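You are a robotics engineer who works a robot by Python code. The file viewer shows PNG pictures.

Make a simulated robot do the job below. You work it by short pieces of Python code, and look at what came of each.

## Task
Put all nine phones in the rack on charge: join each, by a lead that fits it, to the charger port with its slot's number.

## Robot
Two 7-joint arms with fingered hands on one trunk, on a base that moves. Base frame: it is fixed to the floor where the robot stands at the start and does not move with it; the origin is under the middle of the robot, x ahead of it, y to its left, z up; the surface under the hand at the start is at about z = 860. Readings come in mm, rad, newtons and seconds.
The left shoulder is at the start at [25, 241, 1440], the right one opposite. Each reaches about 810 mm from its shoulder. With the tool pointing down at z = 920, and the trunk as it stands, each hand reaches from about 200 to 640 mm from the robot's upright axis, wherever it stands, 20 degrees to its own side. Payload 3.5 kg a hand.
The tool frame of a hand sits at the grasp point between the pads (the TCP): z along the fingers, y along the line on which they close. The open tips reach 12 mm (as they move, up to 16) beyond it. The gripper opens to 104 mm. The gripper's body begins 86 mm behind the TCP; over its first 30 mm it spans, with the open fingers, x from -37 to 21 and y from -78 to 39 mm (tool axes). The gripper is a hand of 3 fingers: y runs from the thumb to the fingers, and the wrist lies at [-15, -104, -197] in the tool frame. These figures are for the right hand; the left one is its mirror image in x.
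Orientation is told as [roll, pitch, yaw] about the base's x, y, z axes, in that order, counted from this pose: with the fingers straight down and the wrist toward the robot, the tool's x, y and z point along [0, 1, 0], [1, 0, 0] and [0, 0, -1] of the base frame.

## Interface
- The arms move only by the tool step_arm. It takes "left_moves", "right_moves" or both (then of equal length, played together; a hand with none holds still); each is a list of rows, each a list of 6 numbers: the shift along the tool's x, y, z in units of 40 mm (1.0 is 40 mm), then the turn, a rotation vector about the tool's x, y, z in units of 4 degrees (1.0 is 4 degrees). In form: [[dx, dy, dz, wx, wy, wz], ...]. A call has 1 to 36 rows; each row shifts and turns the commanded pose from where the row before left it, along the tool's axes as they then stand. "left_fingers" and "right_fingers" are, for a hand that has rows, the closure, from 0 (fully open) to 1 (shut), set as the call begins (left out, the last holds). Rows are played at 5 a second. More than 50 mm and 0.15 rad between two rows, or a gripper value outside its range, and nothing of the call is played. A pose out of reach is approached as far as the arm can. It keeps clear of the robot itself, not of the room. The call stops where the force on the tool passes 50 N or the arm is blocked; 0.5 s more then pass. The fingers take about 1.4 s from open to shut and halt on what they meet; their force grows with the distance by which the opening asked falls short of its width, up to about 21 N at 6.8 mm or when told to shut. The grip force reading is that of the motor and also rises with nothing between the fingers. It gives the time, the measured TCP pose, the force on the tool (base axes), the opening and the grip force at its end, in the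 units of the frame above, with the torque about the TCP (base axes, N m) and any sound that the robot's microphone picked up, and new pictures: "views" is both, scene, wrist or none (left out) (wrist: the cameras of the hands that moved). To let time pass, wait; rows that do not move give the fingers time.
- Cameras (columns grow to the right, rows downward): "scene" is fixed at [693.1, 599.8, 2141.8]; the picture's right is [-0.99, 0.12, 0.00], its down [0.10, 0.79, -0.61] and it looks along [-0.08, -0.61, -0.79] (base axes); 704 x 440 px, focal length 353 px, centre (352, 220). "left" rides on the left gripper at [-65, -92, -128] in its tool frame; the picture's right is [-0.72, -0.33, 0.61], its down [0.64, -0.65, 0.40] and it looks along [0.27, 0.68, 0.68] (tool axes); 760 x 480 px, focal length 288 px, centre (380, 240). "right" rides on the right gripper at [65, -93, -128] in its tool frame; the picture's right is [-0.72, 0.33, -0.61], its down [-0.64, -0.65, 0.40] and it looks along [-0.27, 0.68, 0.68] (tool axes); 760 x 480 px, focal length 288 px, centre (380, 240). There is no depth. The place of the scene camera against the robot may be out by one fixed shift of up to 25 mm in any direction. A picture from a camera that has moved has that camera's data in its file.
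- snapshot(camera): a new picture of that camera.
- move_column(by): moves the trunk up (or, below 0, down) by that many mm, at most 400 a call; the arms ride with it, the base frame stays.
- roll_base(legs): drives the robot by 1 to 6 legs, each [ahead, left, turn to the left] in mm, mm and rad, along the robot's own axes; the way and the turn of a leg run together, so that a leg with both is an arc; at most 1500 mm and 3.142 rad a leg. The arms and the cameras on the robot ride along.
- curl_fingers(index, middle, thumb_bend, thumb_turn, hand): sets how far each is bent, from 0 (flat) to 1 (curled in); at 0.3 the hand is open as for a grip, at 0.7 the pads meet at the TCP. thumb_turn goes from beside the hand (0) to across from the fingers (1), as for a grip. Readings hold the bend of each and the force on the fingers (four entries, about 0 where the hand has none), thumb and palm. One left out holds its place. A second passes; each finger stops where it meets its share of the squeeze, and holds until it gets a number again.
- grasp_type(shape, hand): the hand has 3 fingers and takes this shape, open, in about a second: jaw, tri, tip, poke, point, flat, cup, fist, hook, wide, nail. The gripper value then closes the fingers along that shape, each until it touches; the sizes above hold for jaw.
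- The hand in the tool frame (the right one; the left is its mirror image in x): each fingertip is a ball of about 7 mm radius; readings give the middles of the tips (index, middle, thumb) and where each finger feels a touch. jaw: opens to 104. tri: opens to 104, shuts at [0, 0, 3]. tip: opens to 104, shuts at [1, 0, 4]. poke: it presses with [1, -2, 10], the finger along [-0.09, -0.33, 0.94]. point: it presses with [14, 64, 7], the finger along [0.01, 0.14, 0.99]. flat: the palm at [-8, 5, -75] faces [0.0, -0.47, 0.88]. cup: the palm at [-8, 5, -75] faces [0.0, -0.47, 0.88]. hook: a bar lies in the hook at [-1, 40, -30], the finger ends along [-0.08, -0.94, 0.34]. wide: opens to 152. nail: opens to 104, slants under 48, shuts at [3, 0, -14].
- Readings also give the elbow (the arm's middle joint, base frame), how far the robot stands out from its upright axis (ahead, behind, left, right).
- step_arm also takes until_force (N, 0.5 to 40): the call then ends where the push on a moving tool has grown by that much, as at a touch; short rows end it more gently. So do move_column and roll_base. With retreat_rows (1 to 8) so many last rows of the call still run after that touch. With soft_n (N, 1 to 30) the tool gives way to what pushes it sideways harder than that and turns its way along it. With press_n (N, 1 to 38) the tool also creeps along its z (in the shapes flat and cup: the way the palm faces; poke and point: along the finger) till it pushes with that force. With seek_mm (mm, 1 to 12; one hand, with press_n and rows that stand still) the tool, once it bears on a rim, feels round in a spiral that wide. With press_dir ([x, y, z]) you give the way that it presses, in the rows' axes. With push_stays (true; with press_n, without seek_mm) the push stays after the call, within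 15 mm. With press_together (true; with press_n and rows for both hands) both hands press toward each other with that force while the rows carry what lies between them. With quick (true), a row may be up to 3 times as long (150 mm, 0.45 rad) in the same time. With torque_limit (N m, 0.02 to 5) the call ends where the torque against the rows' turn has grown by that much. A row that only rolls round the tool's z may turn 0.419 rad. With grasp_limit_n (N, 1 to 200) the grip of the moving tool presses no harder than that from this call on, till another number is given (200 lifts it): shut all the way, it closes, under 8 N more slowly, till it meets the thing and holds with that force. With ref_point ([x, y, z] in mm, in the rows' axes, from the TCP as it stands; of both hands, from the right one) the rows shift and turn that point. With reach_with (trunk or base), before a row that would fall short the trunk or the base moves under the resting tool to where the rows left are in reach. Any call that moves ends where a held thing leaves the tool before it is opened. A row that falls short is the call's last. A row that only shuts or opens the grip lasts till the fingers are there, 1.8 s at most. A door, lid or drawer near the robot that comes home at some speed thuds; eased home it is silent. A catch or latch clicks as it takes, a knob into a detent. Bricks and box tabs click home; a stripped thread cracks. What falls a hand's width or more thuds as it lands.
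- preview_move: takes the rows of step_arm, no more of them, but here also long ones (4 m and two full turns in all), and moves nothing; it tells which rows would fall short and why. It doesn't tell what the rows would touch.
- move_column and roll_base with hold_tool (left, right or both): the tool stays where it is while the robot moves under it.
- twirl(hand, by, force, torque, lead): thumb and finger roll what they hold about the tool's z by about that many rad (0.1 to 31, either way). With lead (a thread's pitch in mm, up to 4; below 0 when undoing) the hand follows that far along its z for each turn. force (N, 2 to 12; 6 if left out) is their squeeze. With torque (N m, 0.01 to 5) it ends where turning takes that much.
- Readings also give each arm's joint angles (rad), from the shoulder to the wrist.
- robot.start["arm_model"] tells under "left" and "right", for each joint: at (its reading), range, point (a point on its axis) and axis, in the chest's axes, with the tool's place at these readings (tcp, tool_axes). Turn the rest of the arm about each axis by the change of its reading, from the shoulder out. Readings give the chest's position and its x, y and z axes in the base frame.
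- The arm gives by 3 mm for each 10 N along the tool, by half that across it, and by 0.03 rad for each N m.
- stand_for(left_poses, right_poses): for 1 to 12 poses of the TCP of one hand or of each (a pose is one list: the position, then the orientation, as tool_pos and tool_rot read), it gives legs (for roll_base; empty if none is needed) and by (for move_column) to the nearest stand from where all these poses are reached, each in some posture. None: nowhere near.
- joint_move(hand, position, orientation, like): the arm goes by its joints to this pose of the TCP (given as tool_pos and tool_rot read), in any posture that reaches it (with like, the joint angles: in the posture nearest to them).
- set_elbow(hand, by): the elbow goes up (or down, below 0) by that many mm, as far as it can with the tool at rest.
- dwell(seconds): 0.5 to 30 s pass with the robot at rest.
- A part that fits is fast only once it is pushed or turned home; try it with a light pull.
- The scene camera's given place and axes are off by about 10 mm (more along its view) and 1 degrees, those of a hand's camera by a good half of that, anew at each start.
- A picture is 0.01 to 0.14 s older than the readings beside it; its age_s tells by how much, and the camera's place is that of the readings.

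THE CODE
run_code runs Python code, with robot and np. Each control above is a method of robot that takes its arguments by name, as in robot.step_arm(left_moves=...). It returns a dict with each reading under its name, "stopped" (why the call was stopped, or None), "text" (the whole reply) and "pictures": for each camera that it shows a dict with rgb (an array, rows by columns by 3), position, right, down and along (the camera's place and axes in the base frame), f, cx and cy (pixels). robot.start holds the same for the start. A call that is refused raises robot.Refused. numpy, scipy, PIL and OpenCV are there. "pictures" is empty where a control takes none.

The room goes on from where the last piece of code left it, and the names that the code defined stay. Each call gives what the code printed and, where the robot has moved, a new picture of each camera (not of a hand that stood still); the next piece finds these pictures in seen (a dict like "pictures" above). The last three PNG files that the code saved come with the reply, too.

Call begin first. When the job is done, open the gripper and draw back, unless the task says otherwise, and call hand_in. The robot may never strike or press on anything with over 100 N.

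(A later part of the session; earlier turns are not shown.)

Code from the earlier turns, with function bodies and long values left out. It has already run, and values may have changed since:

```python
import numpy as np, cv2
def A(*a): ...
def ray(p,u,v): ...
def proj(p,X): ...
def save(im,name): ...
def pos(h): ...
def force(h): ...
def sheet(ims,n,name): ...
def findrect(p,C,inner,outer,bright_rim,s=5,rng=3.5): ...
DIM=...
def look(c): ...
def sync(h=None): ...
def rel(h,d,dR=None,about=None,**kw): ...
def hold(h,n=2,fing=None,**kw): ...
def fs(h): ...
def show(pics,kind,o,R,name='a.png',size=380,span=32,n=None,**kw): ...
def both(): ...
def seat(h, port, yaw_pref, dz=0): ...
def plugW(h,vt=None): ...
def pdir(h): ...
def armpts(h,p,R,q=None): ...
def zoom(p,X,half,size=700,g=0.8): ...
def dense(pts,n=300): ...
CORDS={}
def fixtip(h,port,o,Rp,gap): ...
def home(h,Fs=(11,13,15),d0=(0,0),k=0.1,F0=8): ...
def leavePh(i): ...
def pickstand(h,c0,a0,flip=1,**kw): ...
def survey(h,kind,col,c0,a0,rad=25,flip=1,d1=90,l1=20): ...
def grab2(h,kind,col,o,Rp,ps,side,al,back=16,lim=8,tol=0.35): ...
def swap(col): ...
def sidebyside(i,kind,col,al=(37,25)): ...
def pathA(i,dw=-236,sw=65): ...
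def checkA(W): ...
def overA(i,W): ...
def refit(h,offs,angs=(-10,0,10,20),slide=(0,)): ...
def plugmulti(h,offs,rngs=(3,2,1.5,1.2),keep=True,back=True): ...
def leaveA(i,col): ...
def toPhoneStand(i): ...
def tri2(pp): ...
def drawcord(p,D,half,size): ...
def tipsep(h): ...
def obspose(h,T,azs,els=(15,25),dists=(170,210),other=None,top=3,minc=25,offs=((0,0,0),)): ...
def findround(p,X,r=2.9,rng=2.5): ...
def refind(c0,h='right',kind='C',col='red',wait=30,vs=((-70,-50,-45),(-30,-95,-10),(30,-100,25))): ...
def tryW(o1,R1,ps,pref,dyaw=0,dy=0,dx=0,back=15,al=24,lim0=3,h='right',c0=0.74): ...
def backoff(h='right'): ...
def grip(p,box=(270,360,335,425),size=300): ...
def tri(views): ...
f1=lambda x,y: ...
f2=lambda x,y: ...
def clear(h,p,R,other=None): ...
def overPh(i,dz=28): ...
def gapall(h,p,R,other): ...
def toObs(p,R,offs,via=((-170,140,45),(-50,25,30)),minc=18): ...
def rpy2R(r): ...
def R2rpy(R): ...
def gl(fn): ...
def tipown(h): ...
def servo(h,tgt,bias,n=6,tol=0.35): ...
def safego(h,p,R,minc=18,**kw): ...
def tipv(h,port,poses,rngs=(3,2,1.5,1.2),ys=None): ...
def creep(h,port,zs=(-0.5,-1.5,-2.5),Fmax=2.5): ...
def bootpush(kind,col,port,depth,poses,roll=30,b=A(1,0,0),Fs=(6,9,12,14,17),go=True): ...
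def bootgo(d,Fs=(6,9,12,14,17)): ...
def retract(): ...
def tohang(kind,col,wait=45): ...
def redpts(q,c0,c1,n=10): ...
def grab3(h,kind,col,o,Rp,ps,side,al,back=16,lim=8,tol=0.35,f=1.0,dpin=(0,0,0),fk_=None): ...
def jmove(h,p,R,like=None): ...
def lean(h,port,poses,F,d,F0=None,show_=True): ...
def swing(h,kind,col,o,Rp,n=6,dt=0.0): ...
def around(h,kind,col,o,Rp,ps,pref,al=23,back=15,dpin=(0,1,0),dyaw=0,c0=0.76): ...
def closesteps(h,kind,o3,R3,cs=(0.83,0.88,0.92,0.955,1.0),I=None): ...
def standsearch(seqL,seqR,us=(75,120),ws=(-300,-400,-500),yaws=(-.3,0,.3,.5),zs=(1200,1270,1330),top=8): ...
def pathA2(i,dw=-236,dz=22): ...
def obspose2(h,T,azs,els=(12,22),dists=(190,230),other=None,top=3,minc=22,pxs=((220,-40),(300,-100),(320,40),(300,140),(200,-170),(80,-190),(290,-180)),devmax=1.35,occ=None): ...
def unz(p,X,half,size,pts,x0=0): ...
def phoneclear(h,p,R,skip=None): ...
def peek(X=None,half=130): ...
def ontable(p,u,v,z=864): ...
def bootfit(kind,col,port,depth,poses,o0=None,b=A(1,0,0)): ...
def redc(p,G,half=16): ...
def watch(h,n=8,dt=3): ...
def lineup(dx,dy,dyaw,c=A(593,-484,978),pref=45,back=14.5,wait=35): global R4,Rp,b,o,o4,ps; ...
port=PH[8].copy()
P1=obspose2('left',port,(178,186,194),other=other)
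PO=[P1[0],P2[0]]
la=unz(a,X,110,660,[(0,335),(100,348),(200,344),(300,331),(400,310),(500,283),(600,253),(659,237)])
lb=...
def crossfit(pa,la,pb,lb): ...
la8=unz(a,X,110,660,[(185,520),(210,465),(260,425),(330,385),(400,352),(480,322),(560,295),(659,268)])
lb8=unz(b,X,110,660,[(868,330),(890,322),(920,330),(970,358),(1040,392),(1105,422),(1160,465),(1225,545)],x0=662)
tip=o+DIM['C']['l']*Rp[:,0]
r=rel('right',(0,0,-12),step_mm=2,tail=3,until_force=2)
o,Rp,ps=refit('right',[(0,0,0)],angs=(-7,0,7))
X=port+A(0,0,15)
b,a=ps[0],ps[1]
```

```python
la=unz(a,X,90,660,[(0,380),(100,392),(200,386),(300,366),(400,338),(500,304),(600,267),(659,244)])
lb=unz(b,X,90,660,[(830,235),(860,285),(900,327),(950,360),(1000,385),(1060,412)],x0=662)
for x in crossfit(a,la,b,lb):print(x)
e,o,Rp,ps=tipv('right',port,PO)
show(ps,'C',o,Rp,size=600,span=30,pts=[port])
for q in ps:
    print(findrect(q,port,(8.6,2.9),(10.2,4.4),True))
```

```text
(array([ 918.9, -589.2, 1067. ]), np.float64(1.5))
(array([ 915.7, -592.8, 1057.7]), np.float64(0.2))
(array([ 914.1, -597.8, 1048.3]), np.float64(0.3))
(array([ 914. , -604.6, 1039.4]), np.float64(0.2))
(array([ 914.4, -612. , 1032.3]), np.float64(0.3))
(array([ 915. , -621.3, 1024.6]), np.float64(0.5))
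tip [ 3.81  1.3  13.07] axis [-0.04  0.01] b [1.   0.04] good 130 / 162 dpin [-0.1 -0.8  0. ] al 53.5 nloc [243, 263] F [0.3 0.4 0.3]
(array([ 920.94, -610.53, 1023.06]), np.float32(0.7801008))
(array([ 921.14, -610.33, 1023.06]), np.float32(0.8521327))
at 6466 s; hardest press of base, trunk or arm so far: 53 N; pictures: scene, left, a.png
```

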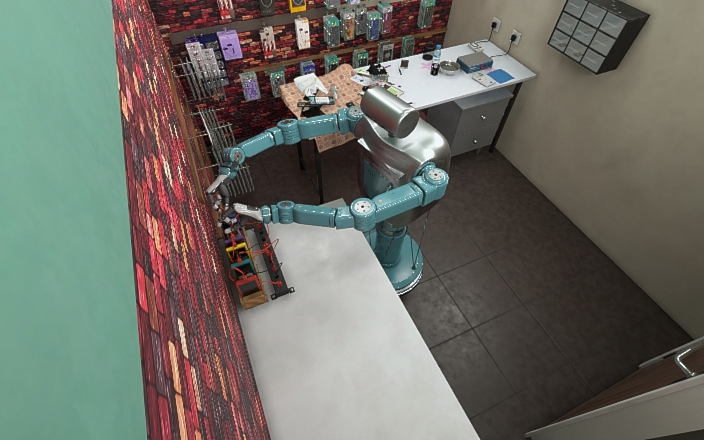

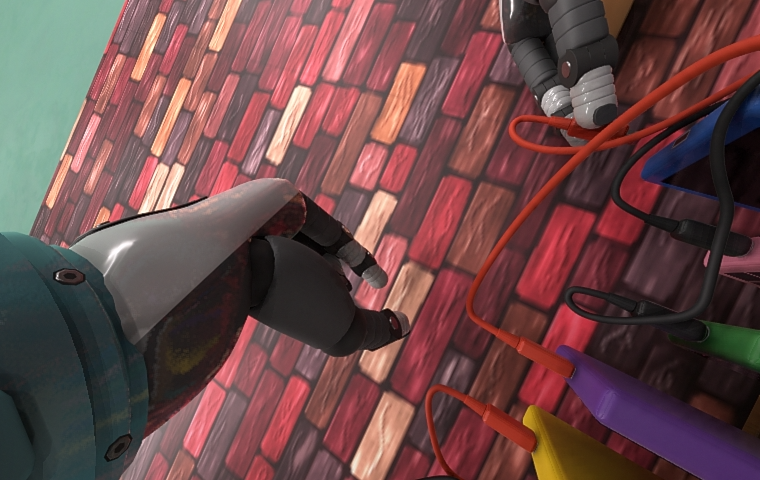

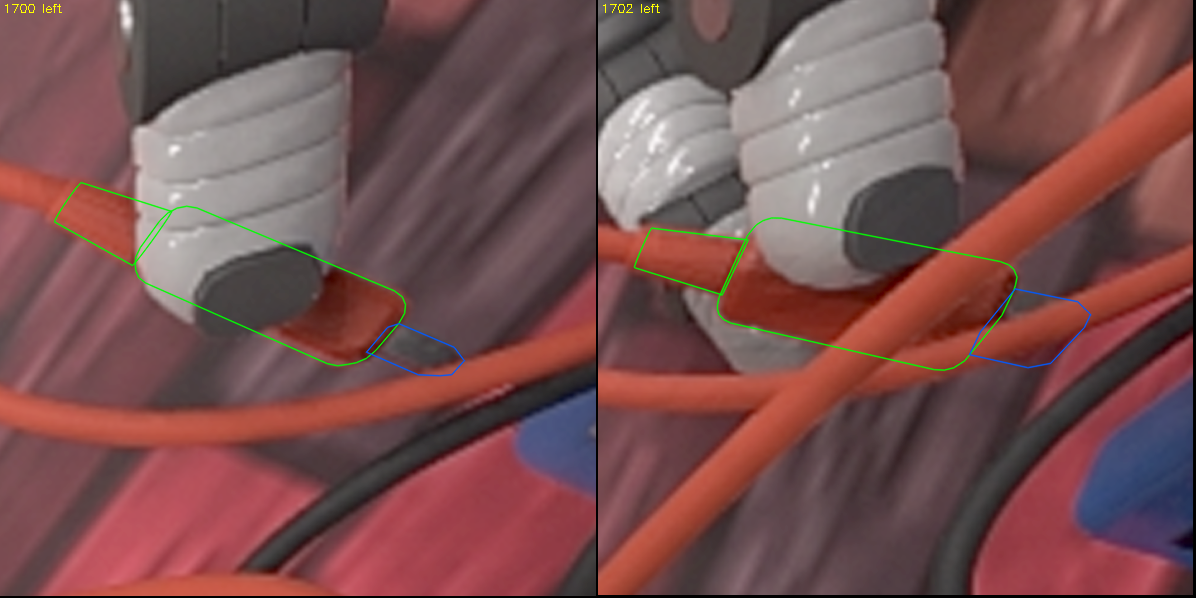

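```python
port=A(921.05,-610.4,1023.06)
CP=np.vstack([dense(c,100) for k,c in CORDS.items() if k!=8])
def losgap(T,az,el,D=190):
    v=A(np.cos(np.radians(el))*np.cos(np.radians(az)),np.cos(np.radians(el))*np.sin(np.radians(az)),np.sin(np.radians(el)));r_=CP-T;al=r_@v;m=(al>5)&(al<D)
    return (np.linalg.norm(r_-al[:,None]*v,axis=1)[m]/(1-al[m]/D+0.05)).min() if m.any() else 99
print('el ',[e_ for e_ in (4,8,12,16,22,28,35)])
for az in (120,128,135,142,150,158,166,178,190,200,210):print(az,[round(losgap(port+A(0,0,9),az,el)) for el in (4,8,12,16,22,28,35)])
print(np.round(CORDS[6]))
```

```text
el  [4, 8, 12, 16, 22, 28, 35]
120 [22, 23, 25, 22, 12, 1, 12]
128 [19, 21, 23, 17, 8, 2, 13]
135 [17, 19, 18, 12, 4, 5, 16]
142 [15, 17, 13, 7, 2, 10, 19]
150 [13, 12, 7, 2, 7, 15, 24]
158 [9, 4, 1, 6, 14, 21, 27]
166 [6, 8, 12, 16, 21, 24, 27]
178 [12, 14, 17, 19, 22, 25, 27]
190 [15, 17, 19, 21, 24, 26, 28]
200 [19, 21, 22, 24, 26, 28, 30]
210 [23, 25, 26, 27, 29, 30, 31]
[[ 817. -496.  930.]
 [ 796. -490.  946.]
 [ 791. -495.  969.]
 [ 788. -515.  985.]
 [ 788. -534. 1004.]
 [ 800. -551. 1020.]
 [ 813. -573. 1027.]
 [ 834. -586. 1032.]
 [ 856. -586. 1044.]
 [ 874. -572. 1056.]
 [ 890. -555. 1067.]
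 [ 903. -533. 1070.]
 [ 913. -511. 1076.]
 [ 921. -496. 1056.]]
at 6466 s; hardest press of base, trunk or arm so far: 53 N; pictures: none, as the robot has not moved
```

```python
pS,RS=seat('right',port,0,0);other=armpts('right',pS+A(3,0,10),RS)
T_=port+A(0,0,5)
Pa=obspose2('left',T_,(146,152,158),els=(26,32),other=other,dists=(190,220),top=4)
Pb=obspose2('left',T_,(138,145),els=(6,10),other=other,dists=(190,220,250),top=3)
Pc=obspose2('left',T_,(196,204,212),els=(8,14),other=other,dists=(190,220),top=3)
```

```text
obs az,el,D (158, 26, 220) px (300, 140) clear 55 los 1 [ 917. -535. 1166.] [ 25. -61. -43.] 0.36 [ 469. -309. 1142.] [ 1.63 -0.05 -1.34  0.79 -0.65 -0.22  1.75]
obs az,el,D (158, 26, 220) px (300, -100) clear 52 los 1 [ 910. -476. 1147.] [ 42. -41. -33.] 0.35 [ 468. -311. 1203.] [ 1.87 -0.05 -1.72  0.92  0.25 -0.72  1.03]
obs az,el,D (158, 32, 220) px (290, -180) clear 50 los 2 [ 915. -462. 1152.] [ 46. -28. -29.] 0.17 [ 465. -365. 1211.] [ 1.9  -0.23 -1.68  0.6   0.57 -0.77  0.57]
obs az,el,D (152, 26, 220) px (320, 40) clear 45 los 2 [ 927. -513. 1162.] [ 36. -53. -49.] 0.37 [ 469. -306. 1174.] [ 1.76 -0.03 -1.58  0.76 -0.33 -0.24  1.55]
obs az,el,D (145, 10, 220) px (290, -180) clear 25 los 4 [ 913. -445. 1127.] [ 55. -49. -48.] 0.51 [ 463. -263. 1157.] [ 1.71  0.11 -1.68  1.04 -0.37 -0.65  1.4 ]
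obs az,el,D (145, 10, 250) px (220, -40) clear 27 los 4 [ 898. -474. 1116.] [ 41. -53. -55.] 0.59 [ 454. -240. 1131.] [ 1.61  0.19 -1.48  1.06 -0.61 -0.27  1.63]
at 6466 s; hardest press of base, trunk or arm so far: 53 N; pictures: none, as the robot has not moved
```

```python
V=[]
for p_,R_ in (Pb[0],Pa[3]):
    safego('left',p_,R_);V.append(look('left'))
o,Rp=plugW('right',look('right')['vt'])
show(V,'C',o,Rp,size=600,span=34,pts=[port])
```

```text
at 6469 s; hardest press of base, trunk or arm so far: 53 N; pictures: scene, left, a.png
```

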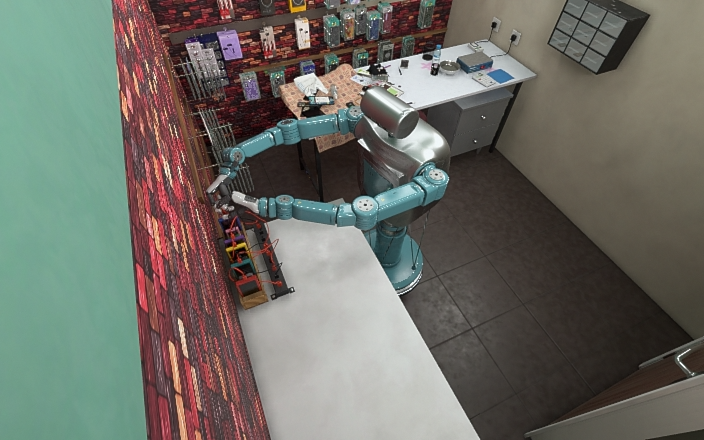

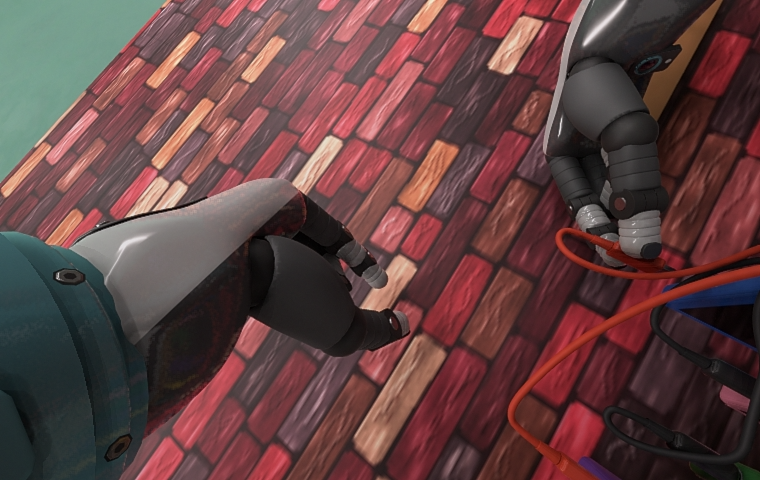

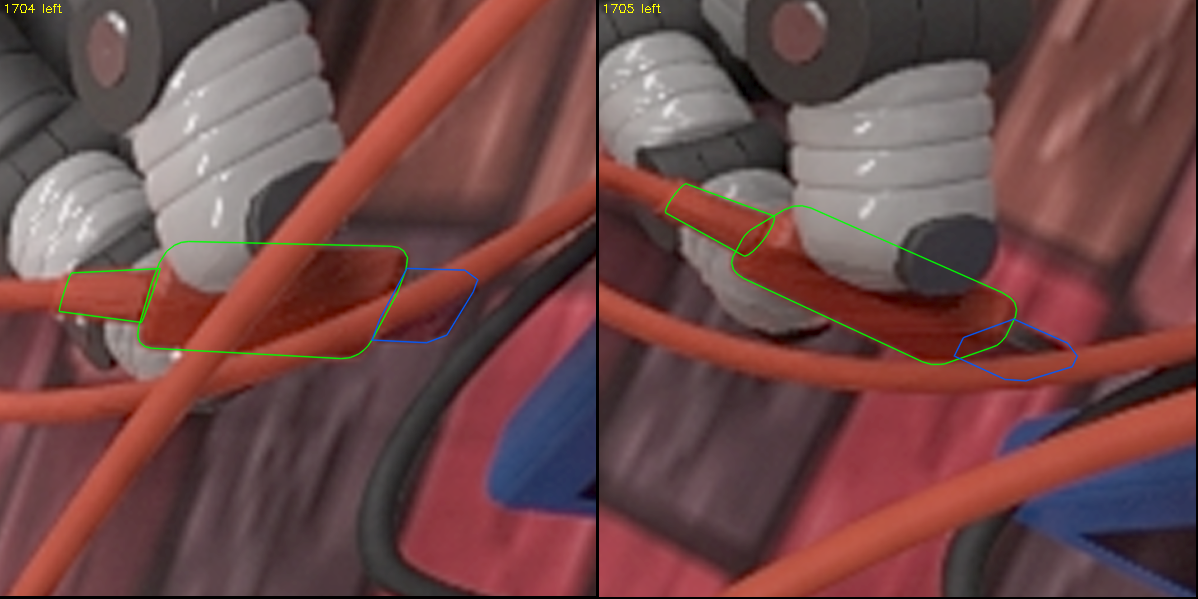

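```python
PO=[P1[0],Pb[0]]
r=rel('right',(1.0,-0.5,-10),step_mm=1.5,tail=3,until_force=2);print(r['stopped'],force('right'))
safego('left',*PO[1])
refit('right',[(0,0,0)],angs=(-7,0,7))
e,o,Rp,ps=tipv('right',port,PO)
show(ps,'C',o,Rp,size=600,span=30,pts=[port]);fs('right')
b=look('right');save(zoom(b,port+A(0,0,15),80,640),'b.png')
```

```text
None [ 0.55 -0.27 -0.1 ]
right al 53.3 tilt_y -0.7 pinch in plug [-16.5   -1.23   2.04] {'n': 101, 'med': 0.19, 'good': 81} [(81, 0), (79, 7), (78, -7)]
tip [5.35 0.3  3.29] axis [-0.03  0.  ] b [1.   0.04] good 127 / 166 dpin [-0.   0.2 -0.1] al 53.7 nloc [291, 241] F [-1.  -0.6 -0.4]
right w 6.3 gf 6.9 ff [5.8, 0.0, 0.0, 0.0, 5.7, 0.1] tips [[1.0, 10.3, 3.6], [-8.0, -2.3, -58.6], [0.1, -12.7, 2.8]] touch ['right_touch: [[1.7, 5.6, 3.9], -, [0.4, -5.9, 2.3]]'] F [-1.  -0.6 -0.4]
at 6476 s; hardest press of base, trunk or arm so far: 53 N; pictures: scene, right, left, a.png, b.png
```

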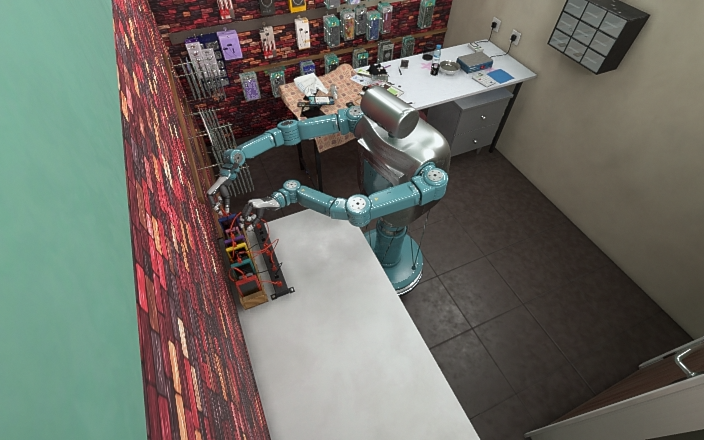

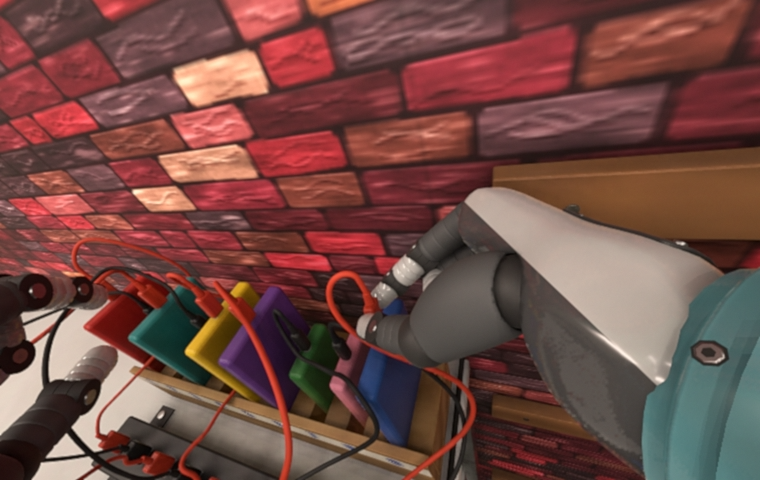

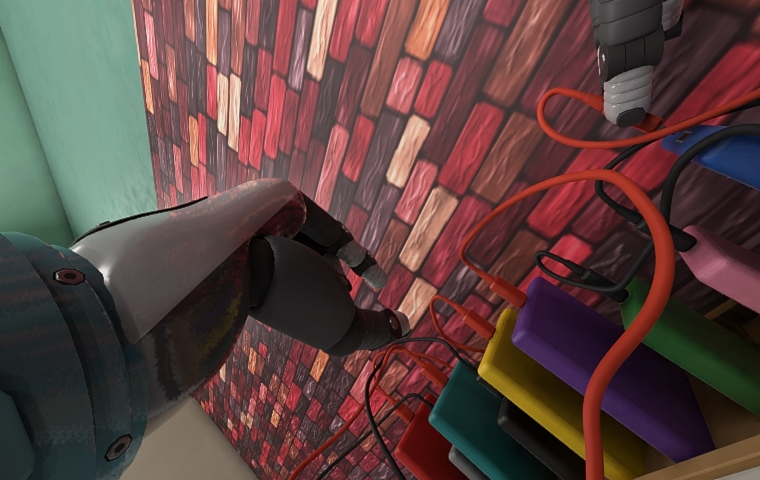

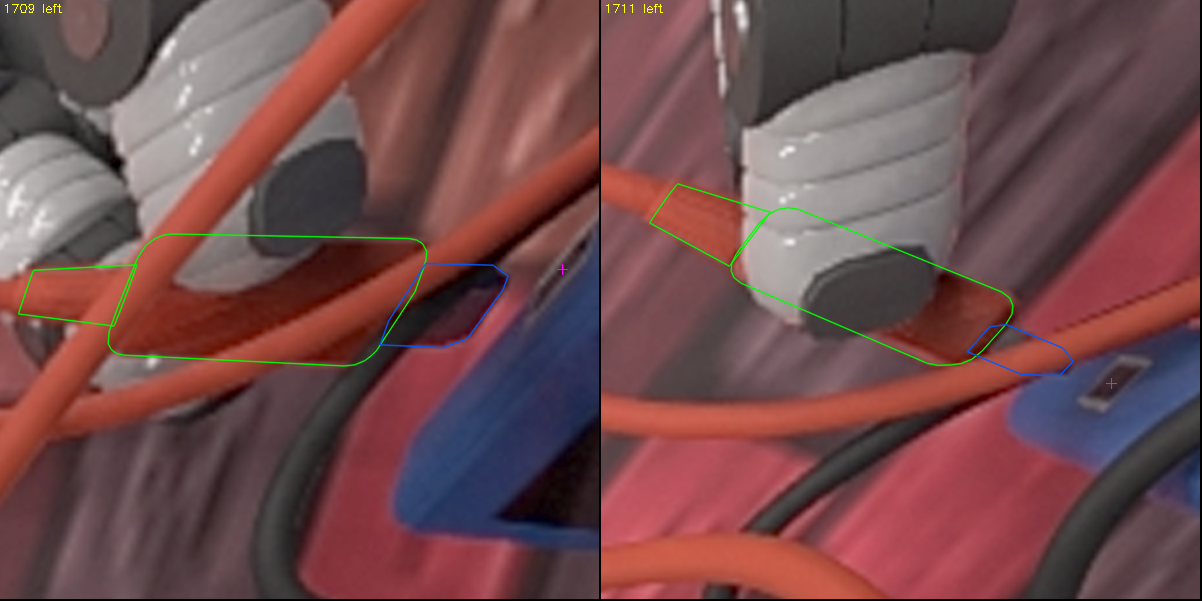

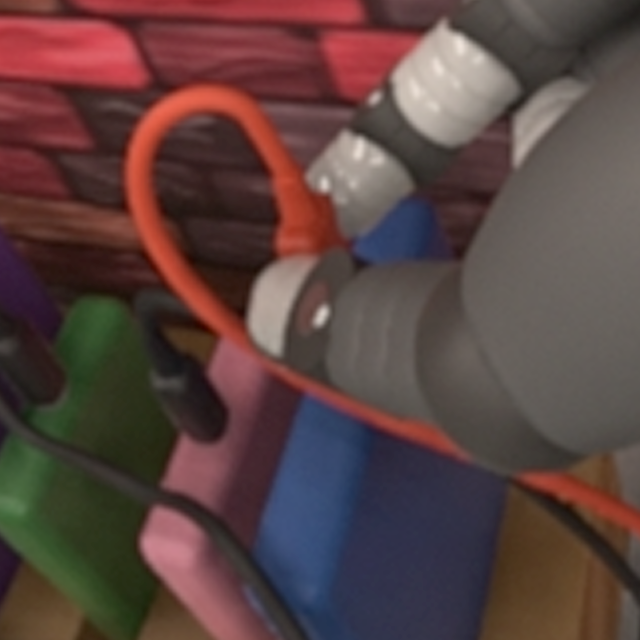

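```python
t,_=tipown('right');bias=port+e-t;print(bias)
servo('right',port+A(5,0,1.0),bias,n=4,tol=0.8)
for du in (3,1,-1.5):
    t,_=tipown('right');d=port+A(du,0,1.0)-(t+bias);rel('right',d,step_mm=0.8,tail=3);t,_=tipown('right');print((t+bias-port).round(2),force('right').round(1))
refit('right',[(0,0,0)],angs=(-7,0,7))
e,o,Rp,ps=tipv('right',port,PO)
show(ps,'C',o,Rp,size=600,span=26,pts=[port]);fs('right')
```

```text
[-0.07  0.07  0.07]
  servo [0.34 0.3  2.31] [-1.  -0.6 -0.4]
  servo [0.38 0.16 0.25] [-0.3 -0.1  0.2]
[3.11 0.39 0.68] [ 0.1 -0.  -0.2]
[0.68 0.17 1.78] [-0.3 -1.   0.5]
[-1.3  -0.59  0.95] [0.5 0.7 0.2]
right al 53.4 tilt_y -1.2 pinch in plug [-14.91  -0.88   1.62] {'n': 56, 'med': 0.26, 'good': 48} [(48, 7), (43, -7), (41, 0)]
tip [-1.71 -0.21  1.44] axis [-0.05  0.03] b [1.   0.05] good 112 / 159 dpin [-0.7  0.   0.9] al 52.3 nloc [226, 278] F [-0.1 -0.4 -0.5]
right w 7.2 gf 7.5 ff [6.0, 0.0, 0.0, 0.0, 6.0, 0.0] tips [[1.0, 10.3, 3.6], [-8.0, -2.3, -58.6], [-0.1, -11.7, 2.5]] touch ['right_touch: [[0.9, 6.4, 4.3], -, [0.7, -5.3, 2.8]]'] F [-0.1 -0.4 -0.5]
at 6483 s; hardest press of base, trunk or arm so far: 53 N; pictures: scene, right, left, a.png
```

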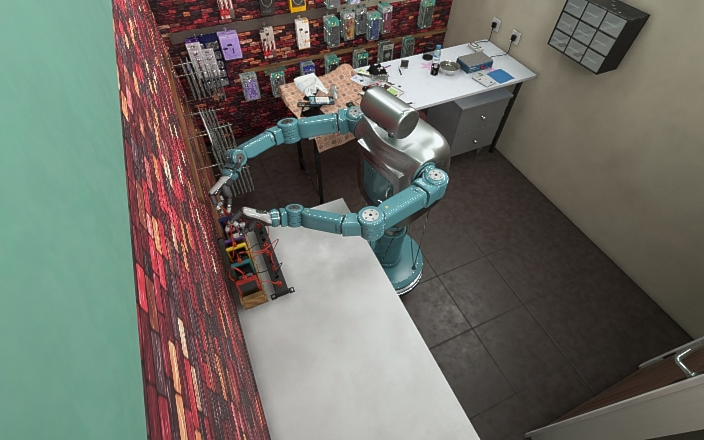

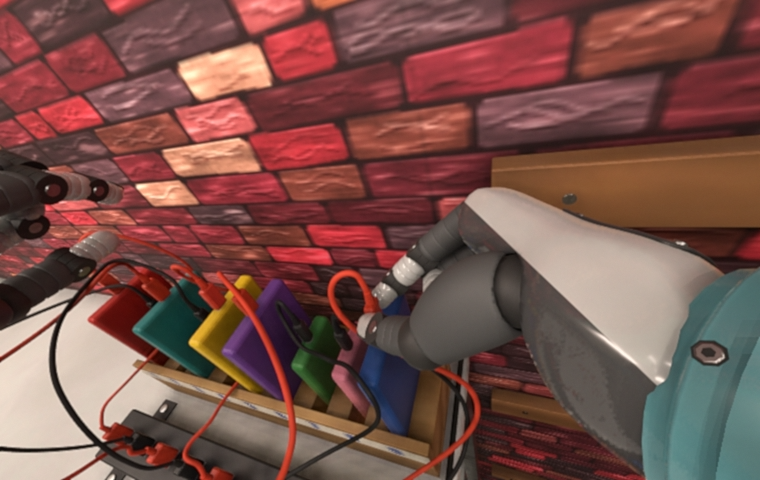

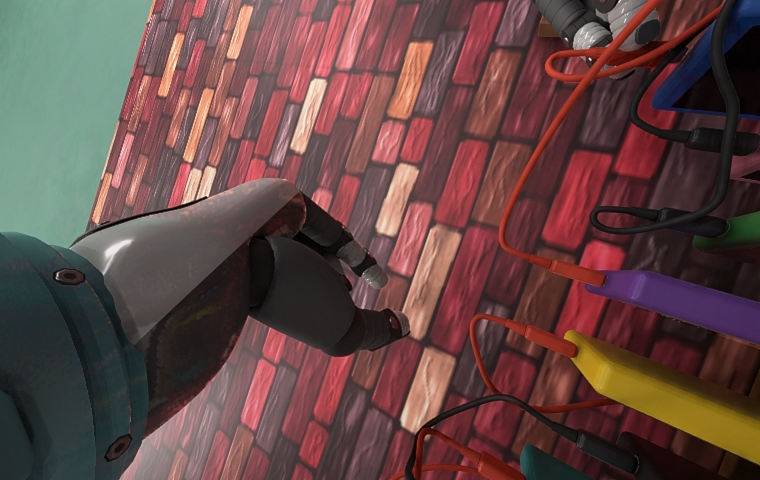

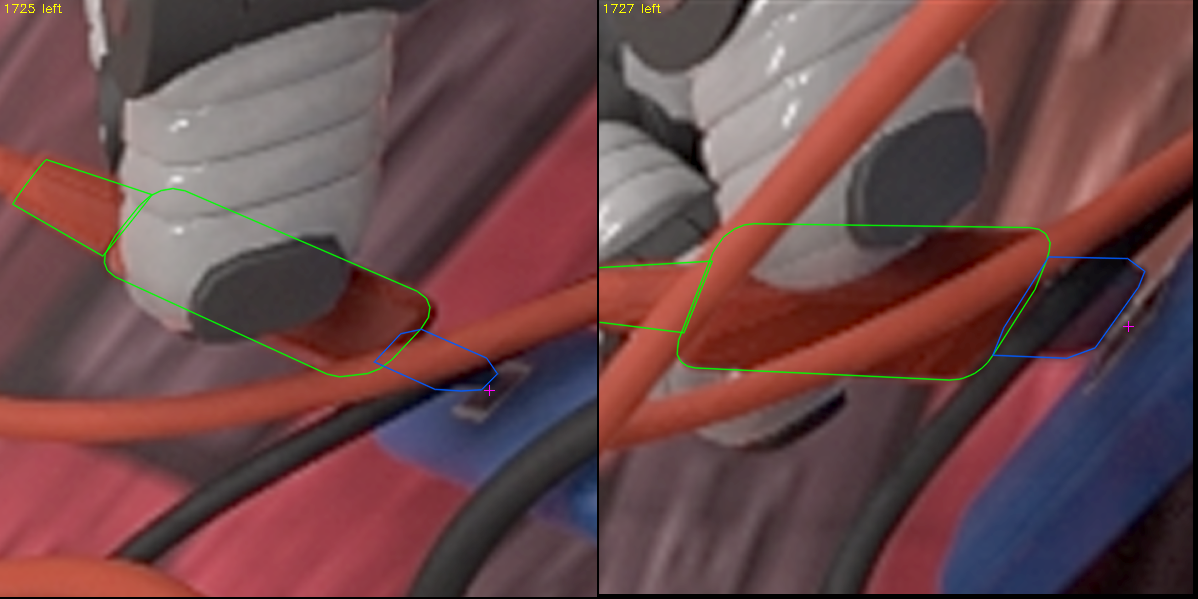

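```python
psb=ps
t,_=tipown('right');bias=port+e-t;print(bias)
for du in (-6,-11,-15,-8,-3,1):
    t,_=tipown('right');d=port+A(du,0,1.5)-(t+bias);r=rel('right',d,step_mm=1.2,tail=2);t,_=tipown('right');print((t+bias-port).round(2),force('right').round(1),round(tipsep('right'),1))
    if np.linalg.norm(force('right'))>2.2:break
e,o,Rp,ps=tipv('right',port,PO)
show(ps,'C',o,Rp,size=600,span=26,pts=[port]);fs('right')
```

```text
[ 0.01 -0.04 -0.04]
[-6.27  0.22  1.65] [-0.3  0.1 -0.9] 22.1
[-10.31  -0.36   2.14] [ 1.  -0.2 -0.3] 22.1
[-16.42  -0.16   0.73] [-0.1  0.4  0.7] 22.1
[-7.1   1.08  1.6 ] [ 0.6 -0.4  0.2] 22.1
[-2.79  0.22  1.42] [ 0.1  0.6 -0.1] 21.8
[ 0.18 -1.21  1.29] [ 0.2 -0.1 -0.5] 21.8
tip [-0.7  -1.4   1.38] axis [-0.03  0.01] b [1.   0.04] good 118 / 154 dpin [ 0.3 -1.4 -0.1] al 53.4 nloc [266, 216] F [-0.2  0.5 -0.5]
right w 8.8 gf 6.9 ff [6.2, 0.0, 0.0, 0.1, 6.1, 0.1] tips [[0.3, 9.2, 3.9], [-8.0, -2.3, -58.6], [0.3, -12.5, 2.2]] touch ['right_touch: [[0.6, 4.6, 2.2], -, [1.3, -7.5, 2.5]]'] F [-0.2  0.5 -0.5]
at 6495 s; hardest press of base, trunk or arm so far: 53 N; pictures: scene, left, a.png
```

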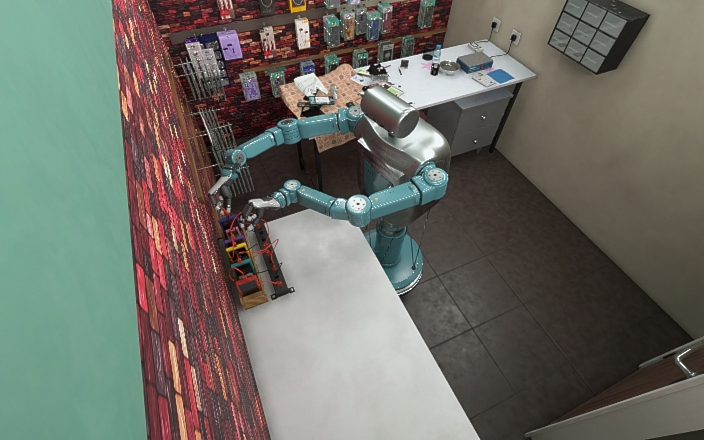

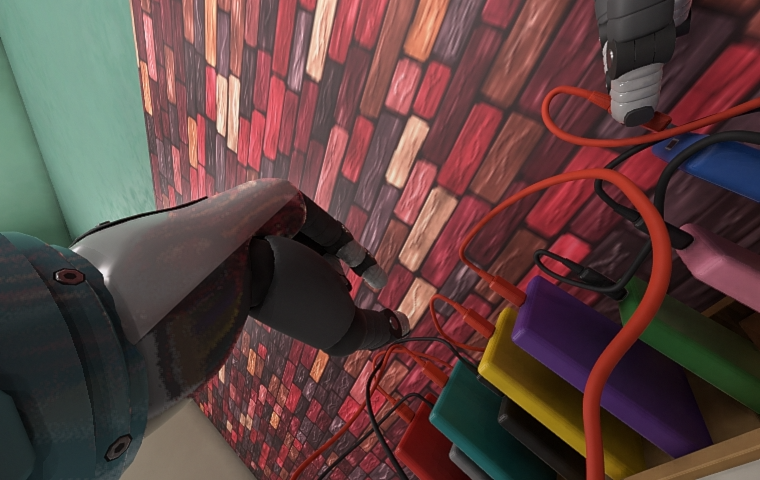

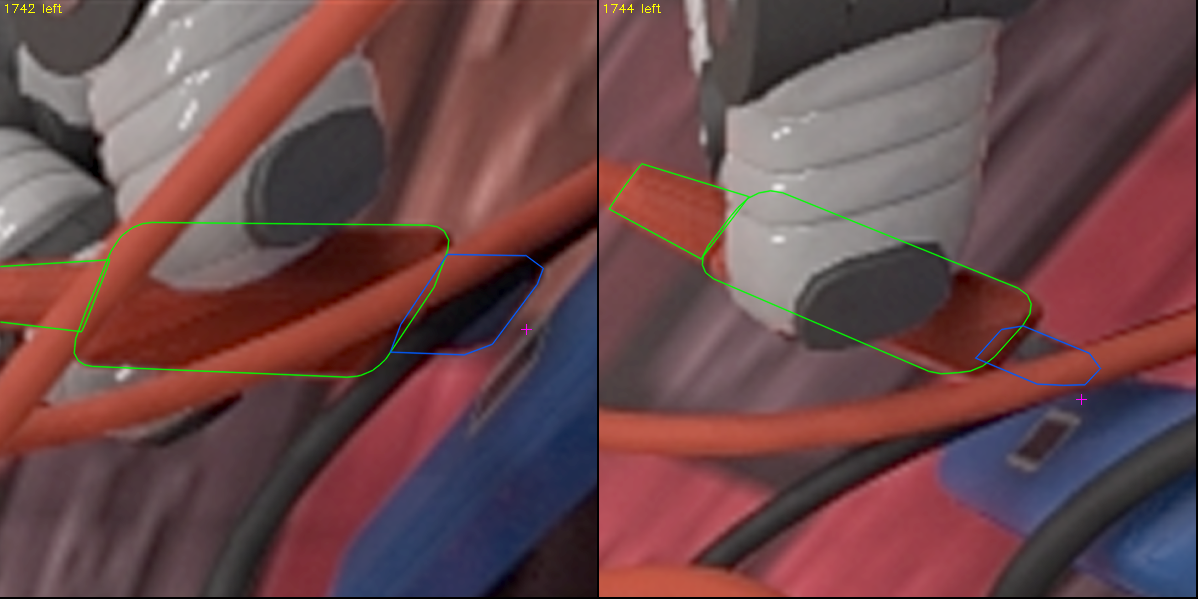

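```python
for q in ps:print(findrect(q,port+A(0,4,0),(8.6,2.9),(10.2,4.4),True,rng=4))
b=look('right')
sheet([zoom(ps[0],port,70,600),zoom(ps[1],port,70,600),zoom(b,port,90,600)],3,'a.png')
```

```text
(array([ 921.65, -607.  , 1023.06]), np.float32(0.7033936))
(array([ 921.25, -606.6 , 1023.06]), np.float32(0.7307451))
at 6495 s; hardest press of base, trunk or arm so far: 53 N; pictures: a.png
```

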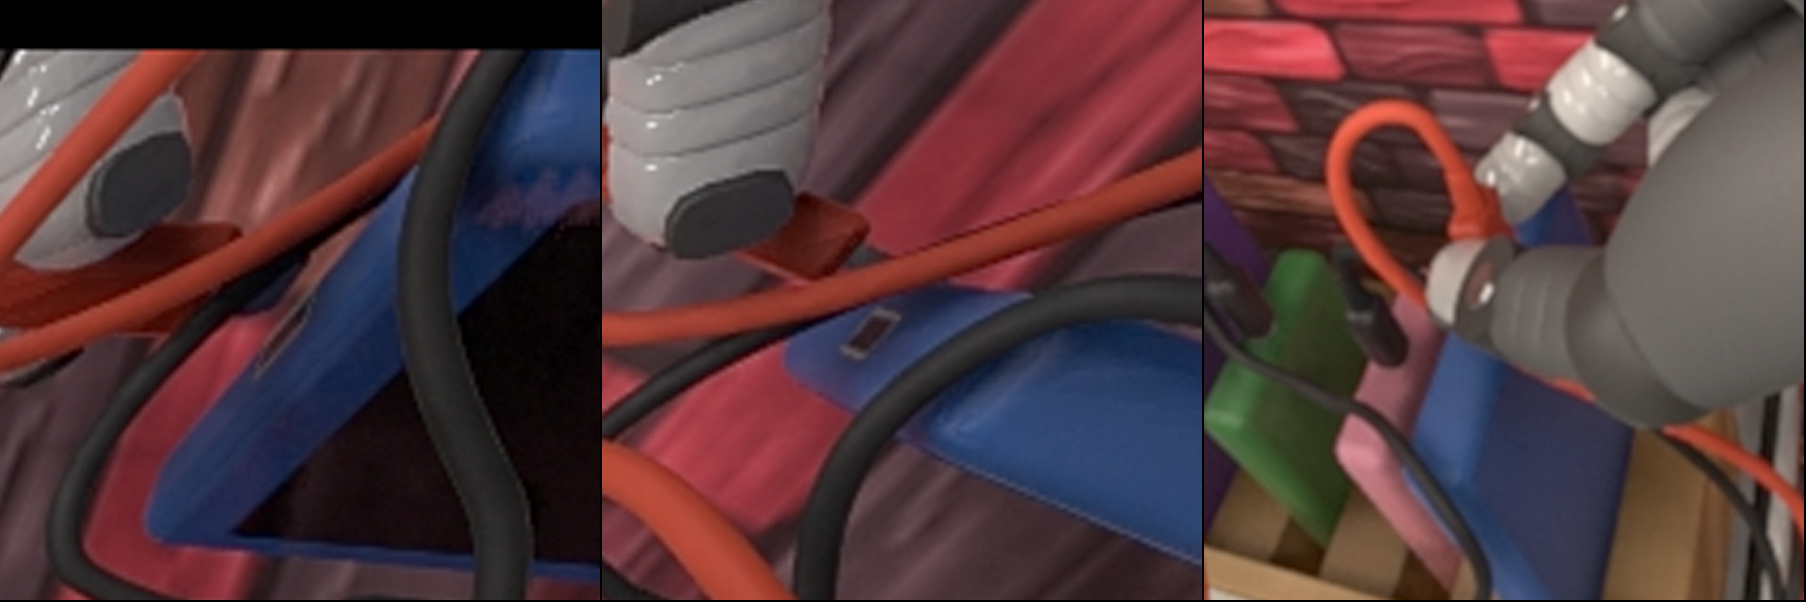

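```python
pa,pb=ps[0],ps[1]
l8a=unz(pa,port,70,600,[(68,470),(110,405),(160,355),(215,305),(280,258),(340,212),(400,168)])
l9a=unz(pa,port,70,600,[(0,356),(100,320),(200,272),(300,217),(400,155),(435,133)])
l8b=unz(pb,port,70,600,[(602,414),(660,382),(730,352),(800,326),(870,291),(950,257),(1050,222),(1150,187)],x0=602)
l9b=unz(pb,port,70,600,[(602,330),(700,324),(800,304),(870,284),(950,257),(1050,222),(1150,187),(1200,170)],x0=602)
print('8');[print(x) for x in crossfit(pb,l8b,pa,l8a)]
print('9');[print(x) for x in crossfit(pb,l9b,pa,l9a)]
print(o,Rp[:,0])
```

```text
8
(array([ 922.3, -589.6, 1038.1]), np.float64(0.7))
(array([ 914. , -592.5, 1037.8]), np.float64(0.0))
(array([ 912.7, -597.6, 1035.3]), np.float64(0.3))
(array([ 910.4, -601.9, 1032.6]), np.float64(0.3))
(array([ 912.1, -608.6, 1028.2]), np.float64(0.1))
(array([ 912.8, -614.3, 1024.5]), np.float64(0.1))
(array([ 912.3, -618.8, 1021.1]), np.float64(0.2))
9
(array([ 915.9, -598.6, 1049.5]), np.float64(11.7))
(array([ 909.3, -598.9, 1042.3]), np.float64(0.2))
(array([ 907.9, -603.7, 1035.4]), np.float64(0.1))
(array([ 908. , -610.1, 1028.8]), np.float64(0.3))
(array([ 909.4, -617.8, 1022.3]), np.float64(0.1))
(array([ 909.5, -620.3, 1020.2]), np.float64(0.2))
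[ 920.58 -611.88 1031.03] [-0.03  0.01 -1.  ]
at 6495 s; hardest press of base, trunk or arm so far: 53 N; pictures: none, as the robot has not moved
```

```python
port=A(921.35,-606.8,1023.06)
fixtip('right',port,o,Rp,1.8)
e,o,Rp,ps=tipv('right',port,PO)
for q in ps:print(findrect(q,port,(8.6,2.9),(10.2,4.4),True,rng=3))
show(ps,'C',o,Rp,size=640,span=26,pts=[port]);fs('right')
```

```text
tip [0.52 0.28 1.87] axis [ 0.01 -0.  ] b [ 1. -0.] good 88 / 140 dpin [0.1 0.6 0.3] al 53.5 nloc [218, 292] F [ 0.   0.4 -0.8]
(array([ 921.55, -607.2 , 1023.06]), np.float32(0.61826736))
(array([ 921.35, -607.2 , 1023.06]), np.float32(0.5782308))
right w 8.8 gf 6.8 ff [5.6, 0.0, 0.0, 0.1, 5.6, 0.1] tips [[2.9, 9.1, 4.0], [-8.0, -2.3, -58.6], [1.3, -11.9, 2.7]] touch ['right_touch: [[1.0, 6.6, 3.6], -, [0.6, -5.1, 2.7]]'] F [ 0.   0.4 -0.8]
at 6498 s; hardest press of base, trunk or arm so far: 53 N; pictures: scene, right, left, a.png
```

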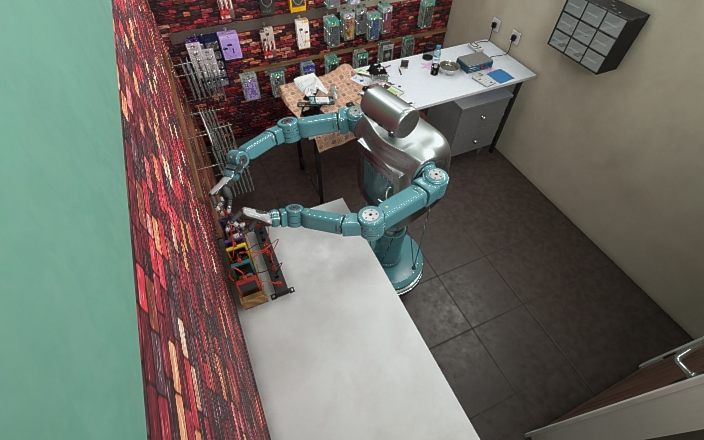

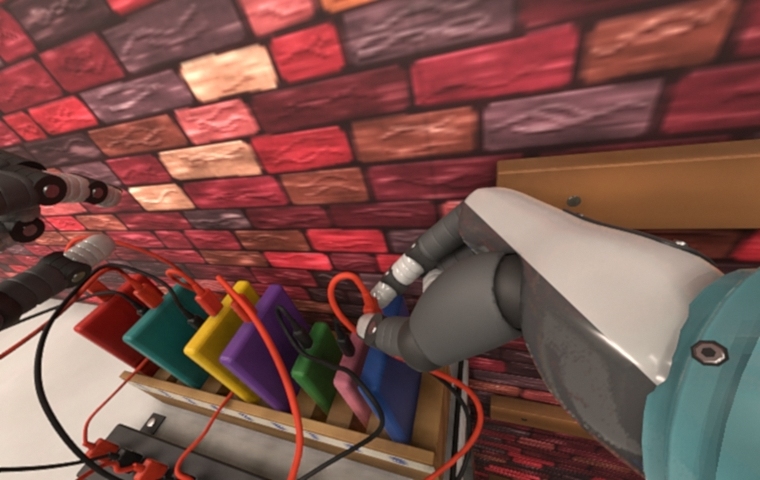

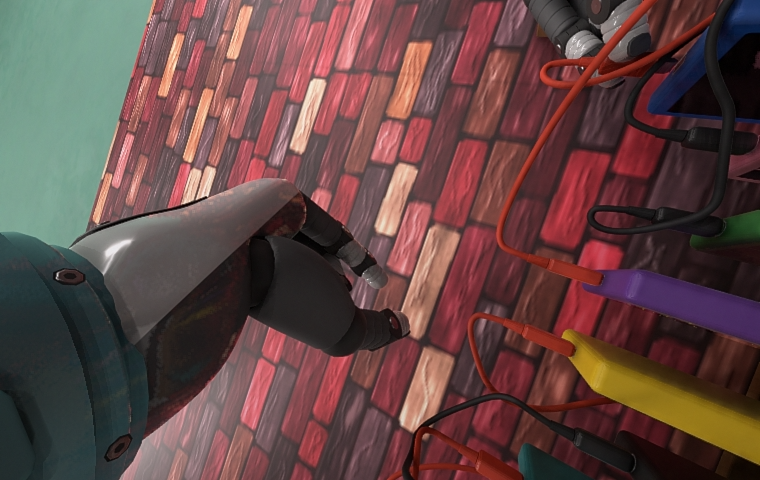

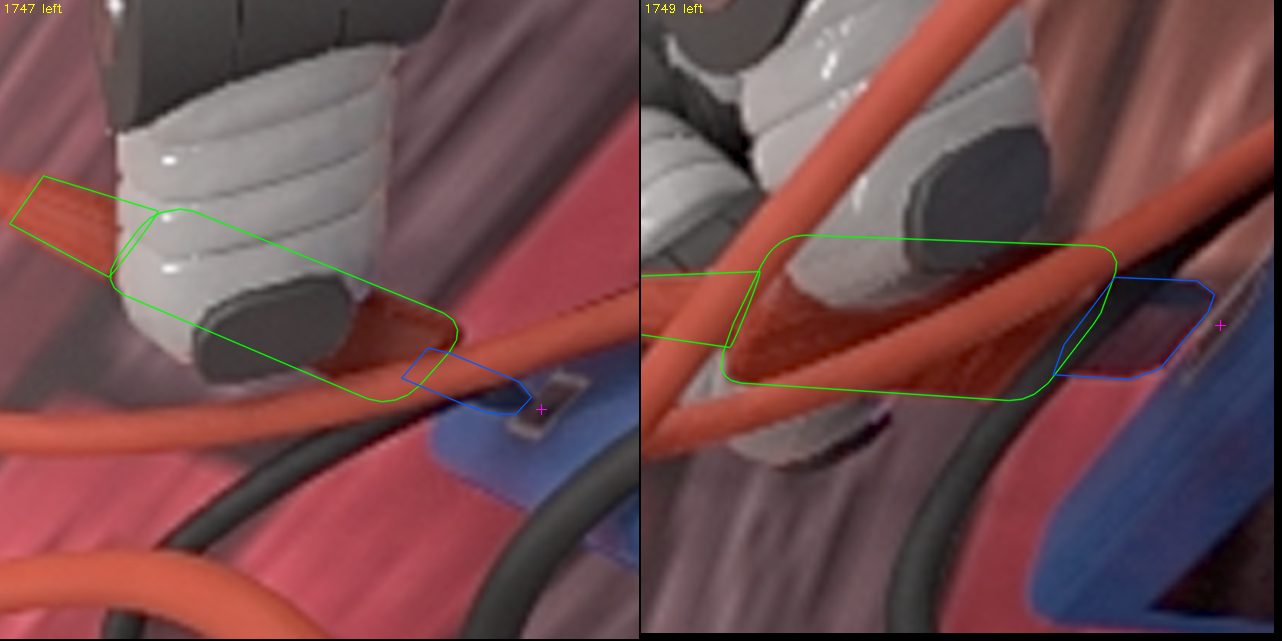

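```python
t,_=tipown('right');bias=port+e-t;print(bias)
port=A(921.45,-607.15,1023.06)
servo('right',port+A(0,0,1.2),bias,tol=0.3)
creep('right',port-bias,Fmax=2.0)
e,o,Rp,ps=tipv('right',port,PO)
for q in ps:print(findrect(q,port,(8.6,2.9),(10.2,4.4),True,rng=3))
show(ps,'C',o,Rp,size=640,span=26,pts=[port]);fs('right')
```

```text
[ 0.04 -0.   -0.  ]
  servo [0.49 0.64 0.63] [ 0.   0.4 -0.8]
  servo [0.43 0.67 0.62] [-0.2 -0.2 -1.3]
  servo [ 0.08 -0.33 -0.37] [0.7 0.7 0.1]
  servo [ 0.11 -0.22 -0.38] [0.9 0.8 0.3]
  creep [ 0.09 -0.23  0.12] [0.8 0.3 1.2]
  creep [-0.38  0.41 -1.04] [-1.2 -0.1  2.3]
tip [-0.45  0.41 -0.29] axis [-0.02  0.01] b [ 1.   -0.03] good 115 / 139 dpin [ 0.6  0.6 -0.6] al 53.1 nloc [281, 222] F [-0.4  0.6  1.3]
(array([ 921.45, -606.75, 1023.06]), np.float32(0.45819274))
(array([ 920.85, -606.55, 1023.06]), np.float32(0.6351025))
right w 7.0 gf 6.9 ff [8.7, 0.1, 0.1, 0.0, 8.6, 0.0] tips [[0.8, 8.9, 4.8], [-8.0, -2.3, -58.6], [0.9, -11.7, 2.9]] touch ['right_touch: [[1.7, 4.5, 3.8], -, [1.0, -7.6, 2.4]]'] F [-0.4  0.6  1.3]
at 6507 s; hardest press of base, trunk or arm so far: 53 N; pictures: scene, right, left, a.png
```

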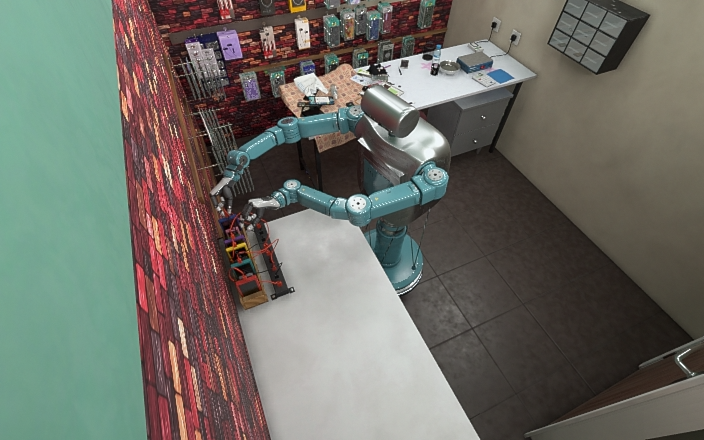

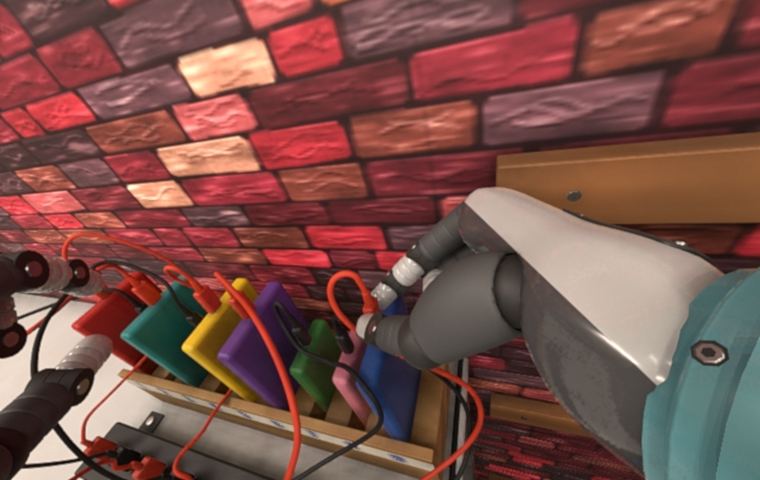

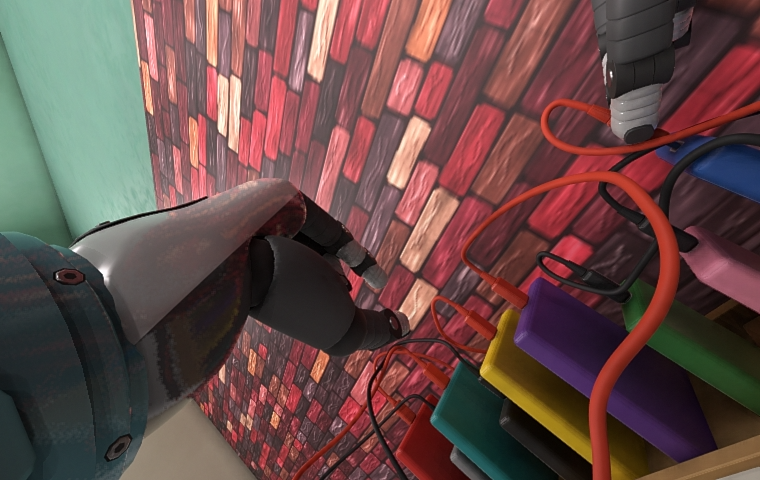

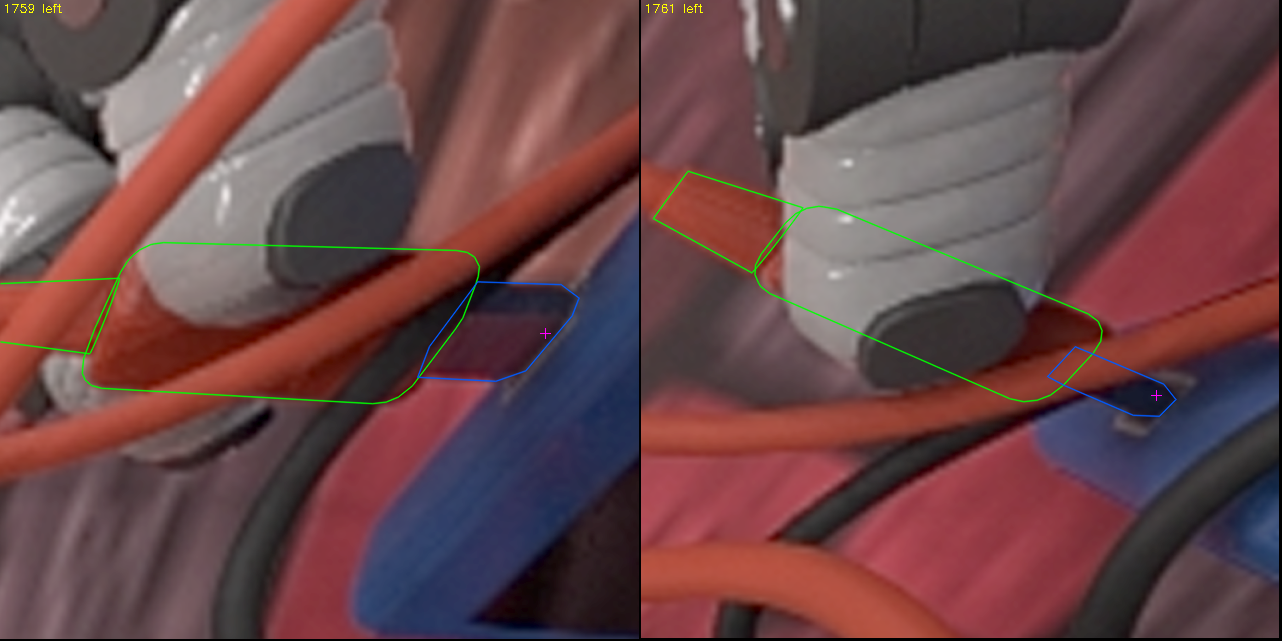

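```python
port=A(921.2,-606.8,1023.06)
sync('right');hold('right',4,press_n=2.5,press_dir=pdir('right'));print(force('right').round(1),pos('right').round(1))
hd=home('right',Fs=(4,),F0=2.5,d0=(0,0))
refit('right',[(0,0,0)],angs=(-7,0,7))
e,o,Rp,ps=tipv('right',port,PO)
show(ps,'C',o,Rp,size=640,span=26,pts=[port]);fs('right')
```

```text
[ 0.6 -0.9  2.2] [ 921.1 -611.9 1045.3]
push 4 F [1.5 0.1 4.3] pos [ 921.9 -611.4 1042.4] None
right al 51.1 tilt_y 0.2 pinch in plug [-16.58  -0.42   1.38] {'n': 37, 'med': 0.17, 'good': 26} [(26, 0), (25, 7), (24, -7)]
tip [ 0.46  1.62 -1.08] axis [-0.02  0.09] b [1.   0.05] good 70 / 88 dpin [-0.7  0.1  0.7] al 48.4 nloc [223, 283] F [ 2.4 -0.5  6.9]
right w 5.7 gf 14.7 ff [20.0, 0.1, 0.0, 0.1, 14.8, 0.0] tips [[2.2, 6.8, 3.2], [-8.0, -2.3, -58.6], [-5.0, -12.1, 3.1]] touch ['right_touch: [[0.0, 5.2, 4.2], -, [-3.4, -7.7, 2.4]]'] F [ 2.4 -0.5  6.9]
at 6512 s; hardest press of base, trunk or arm so far: 53 N; pictures: scene, left, a.png
```

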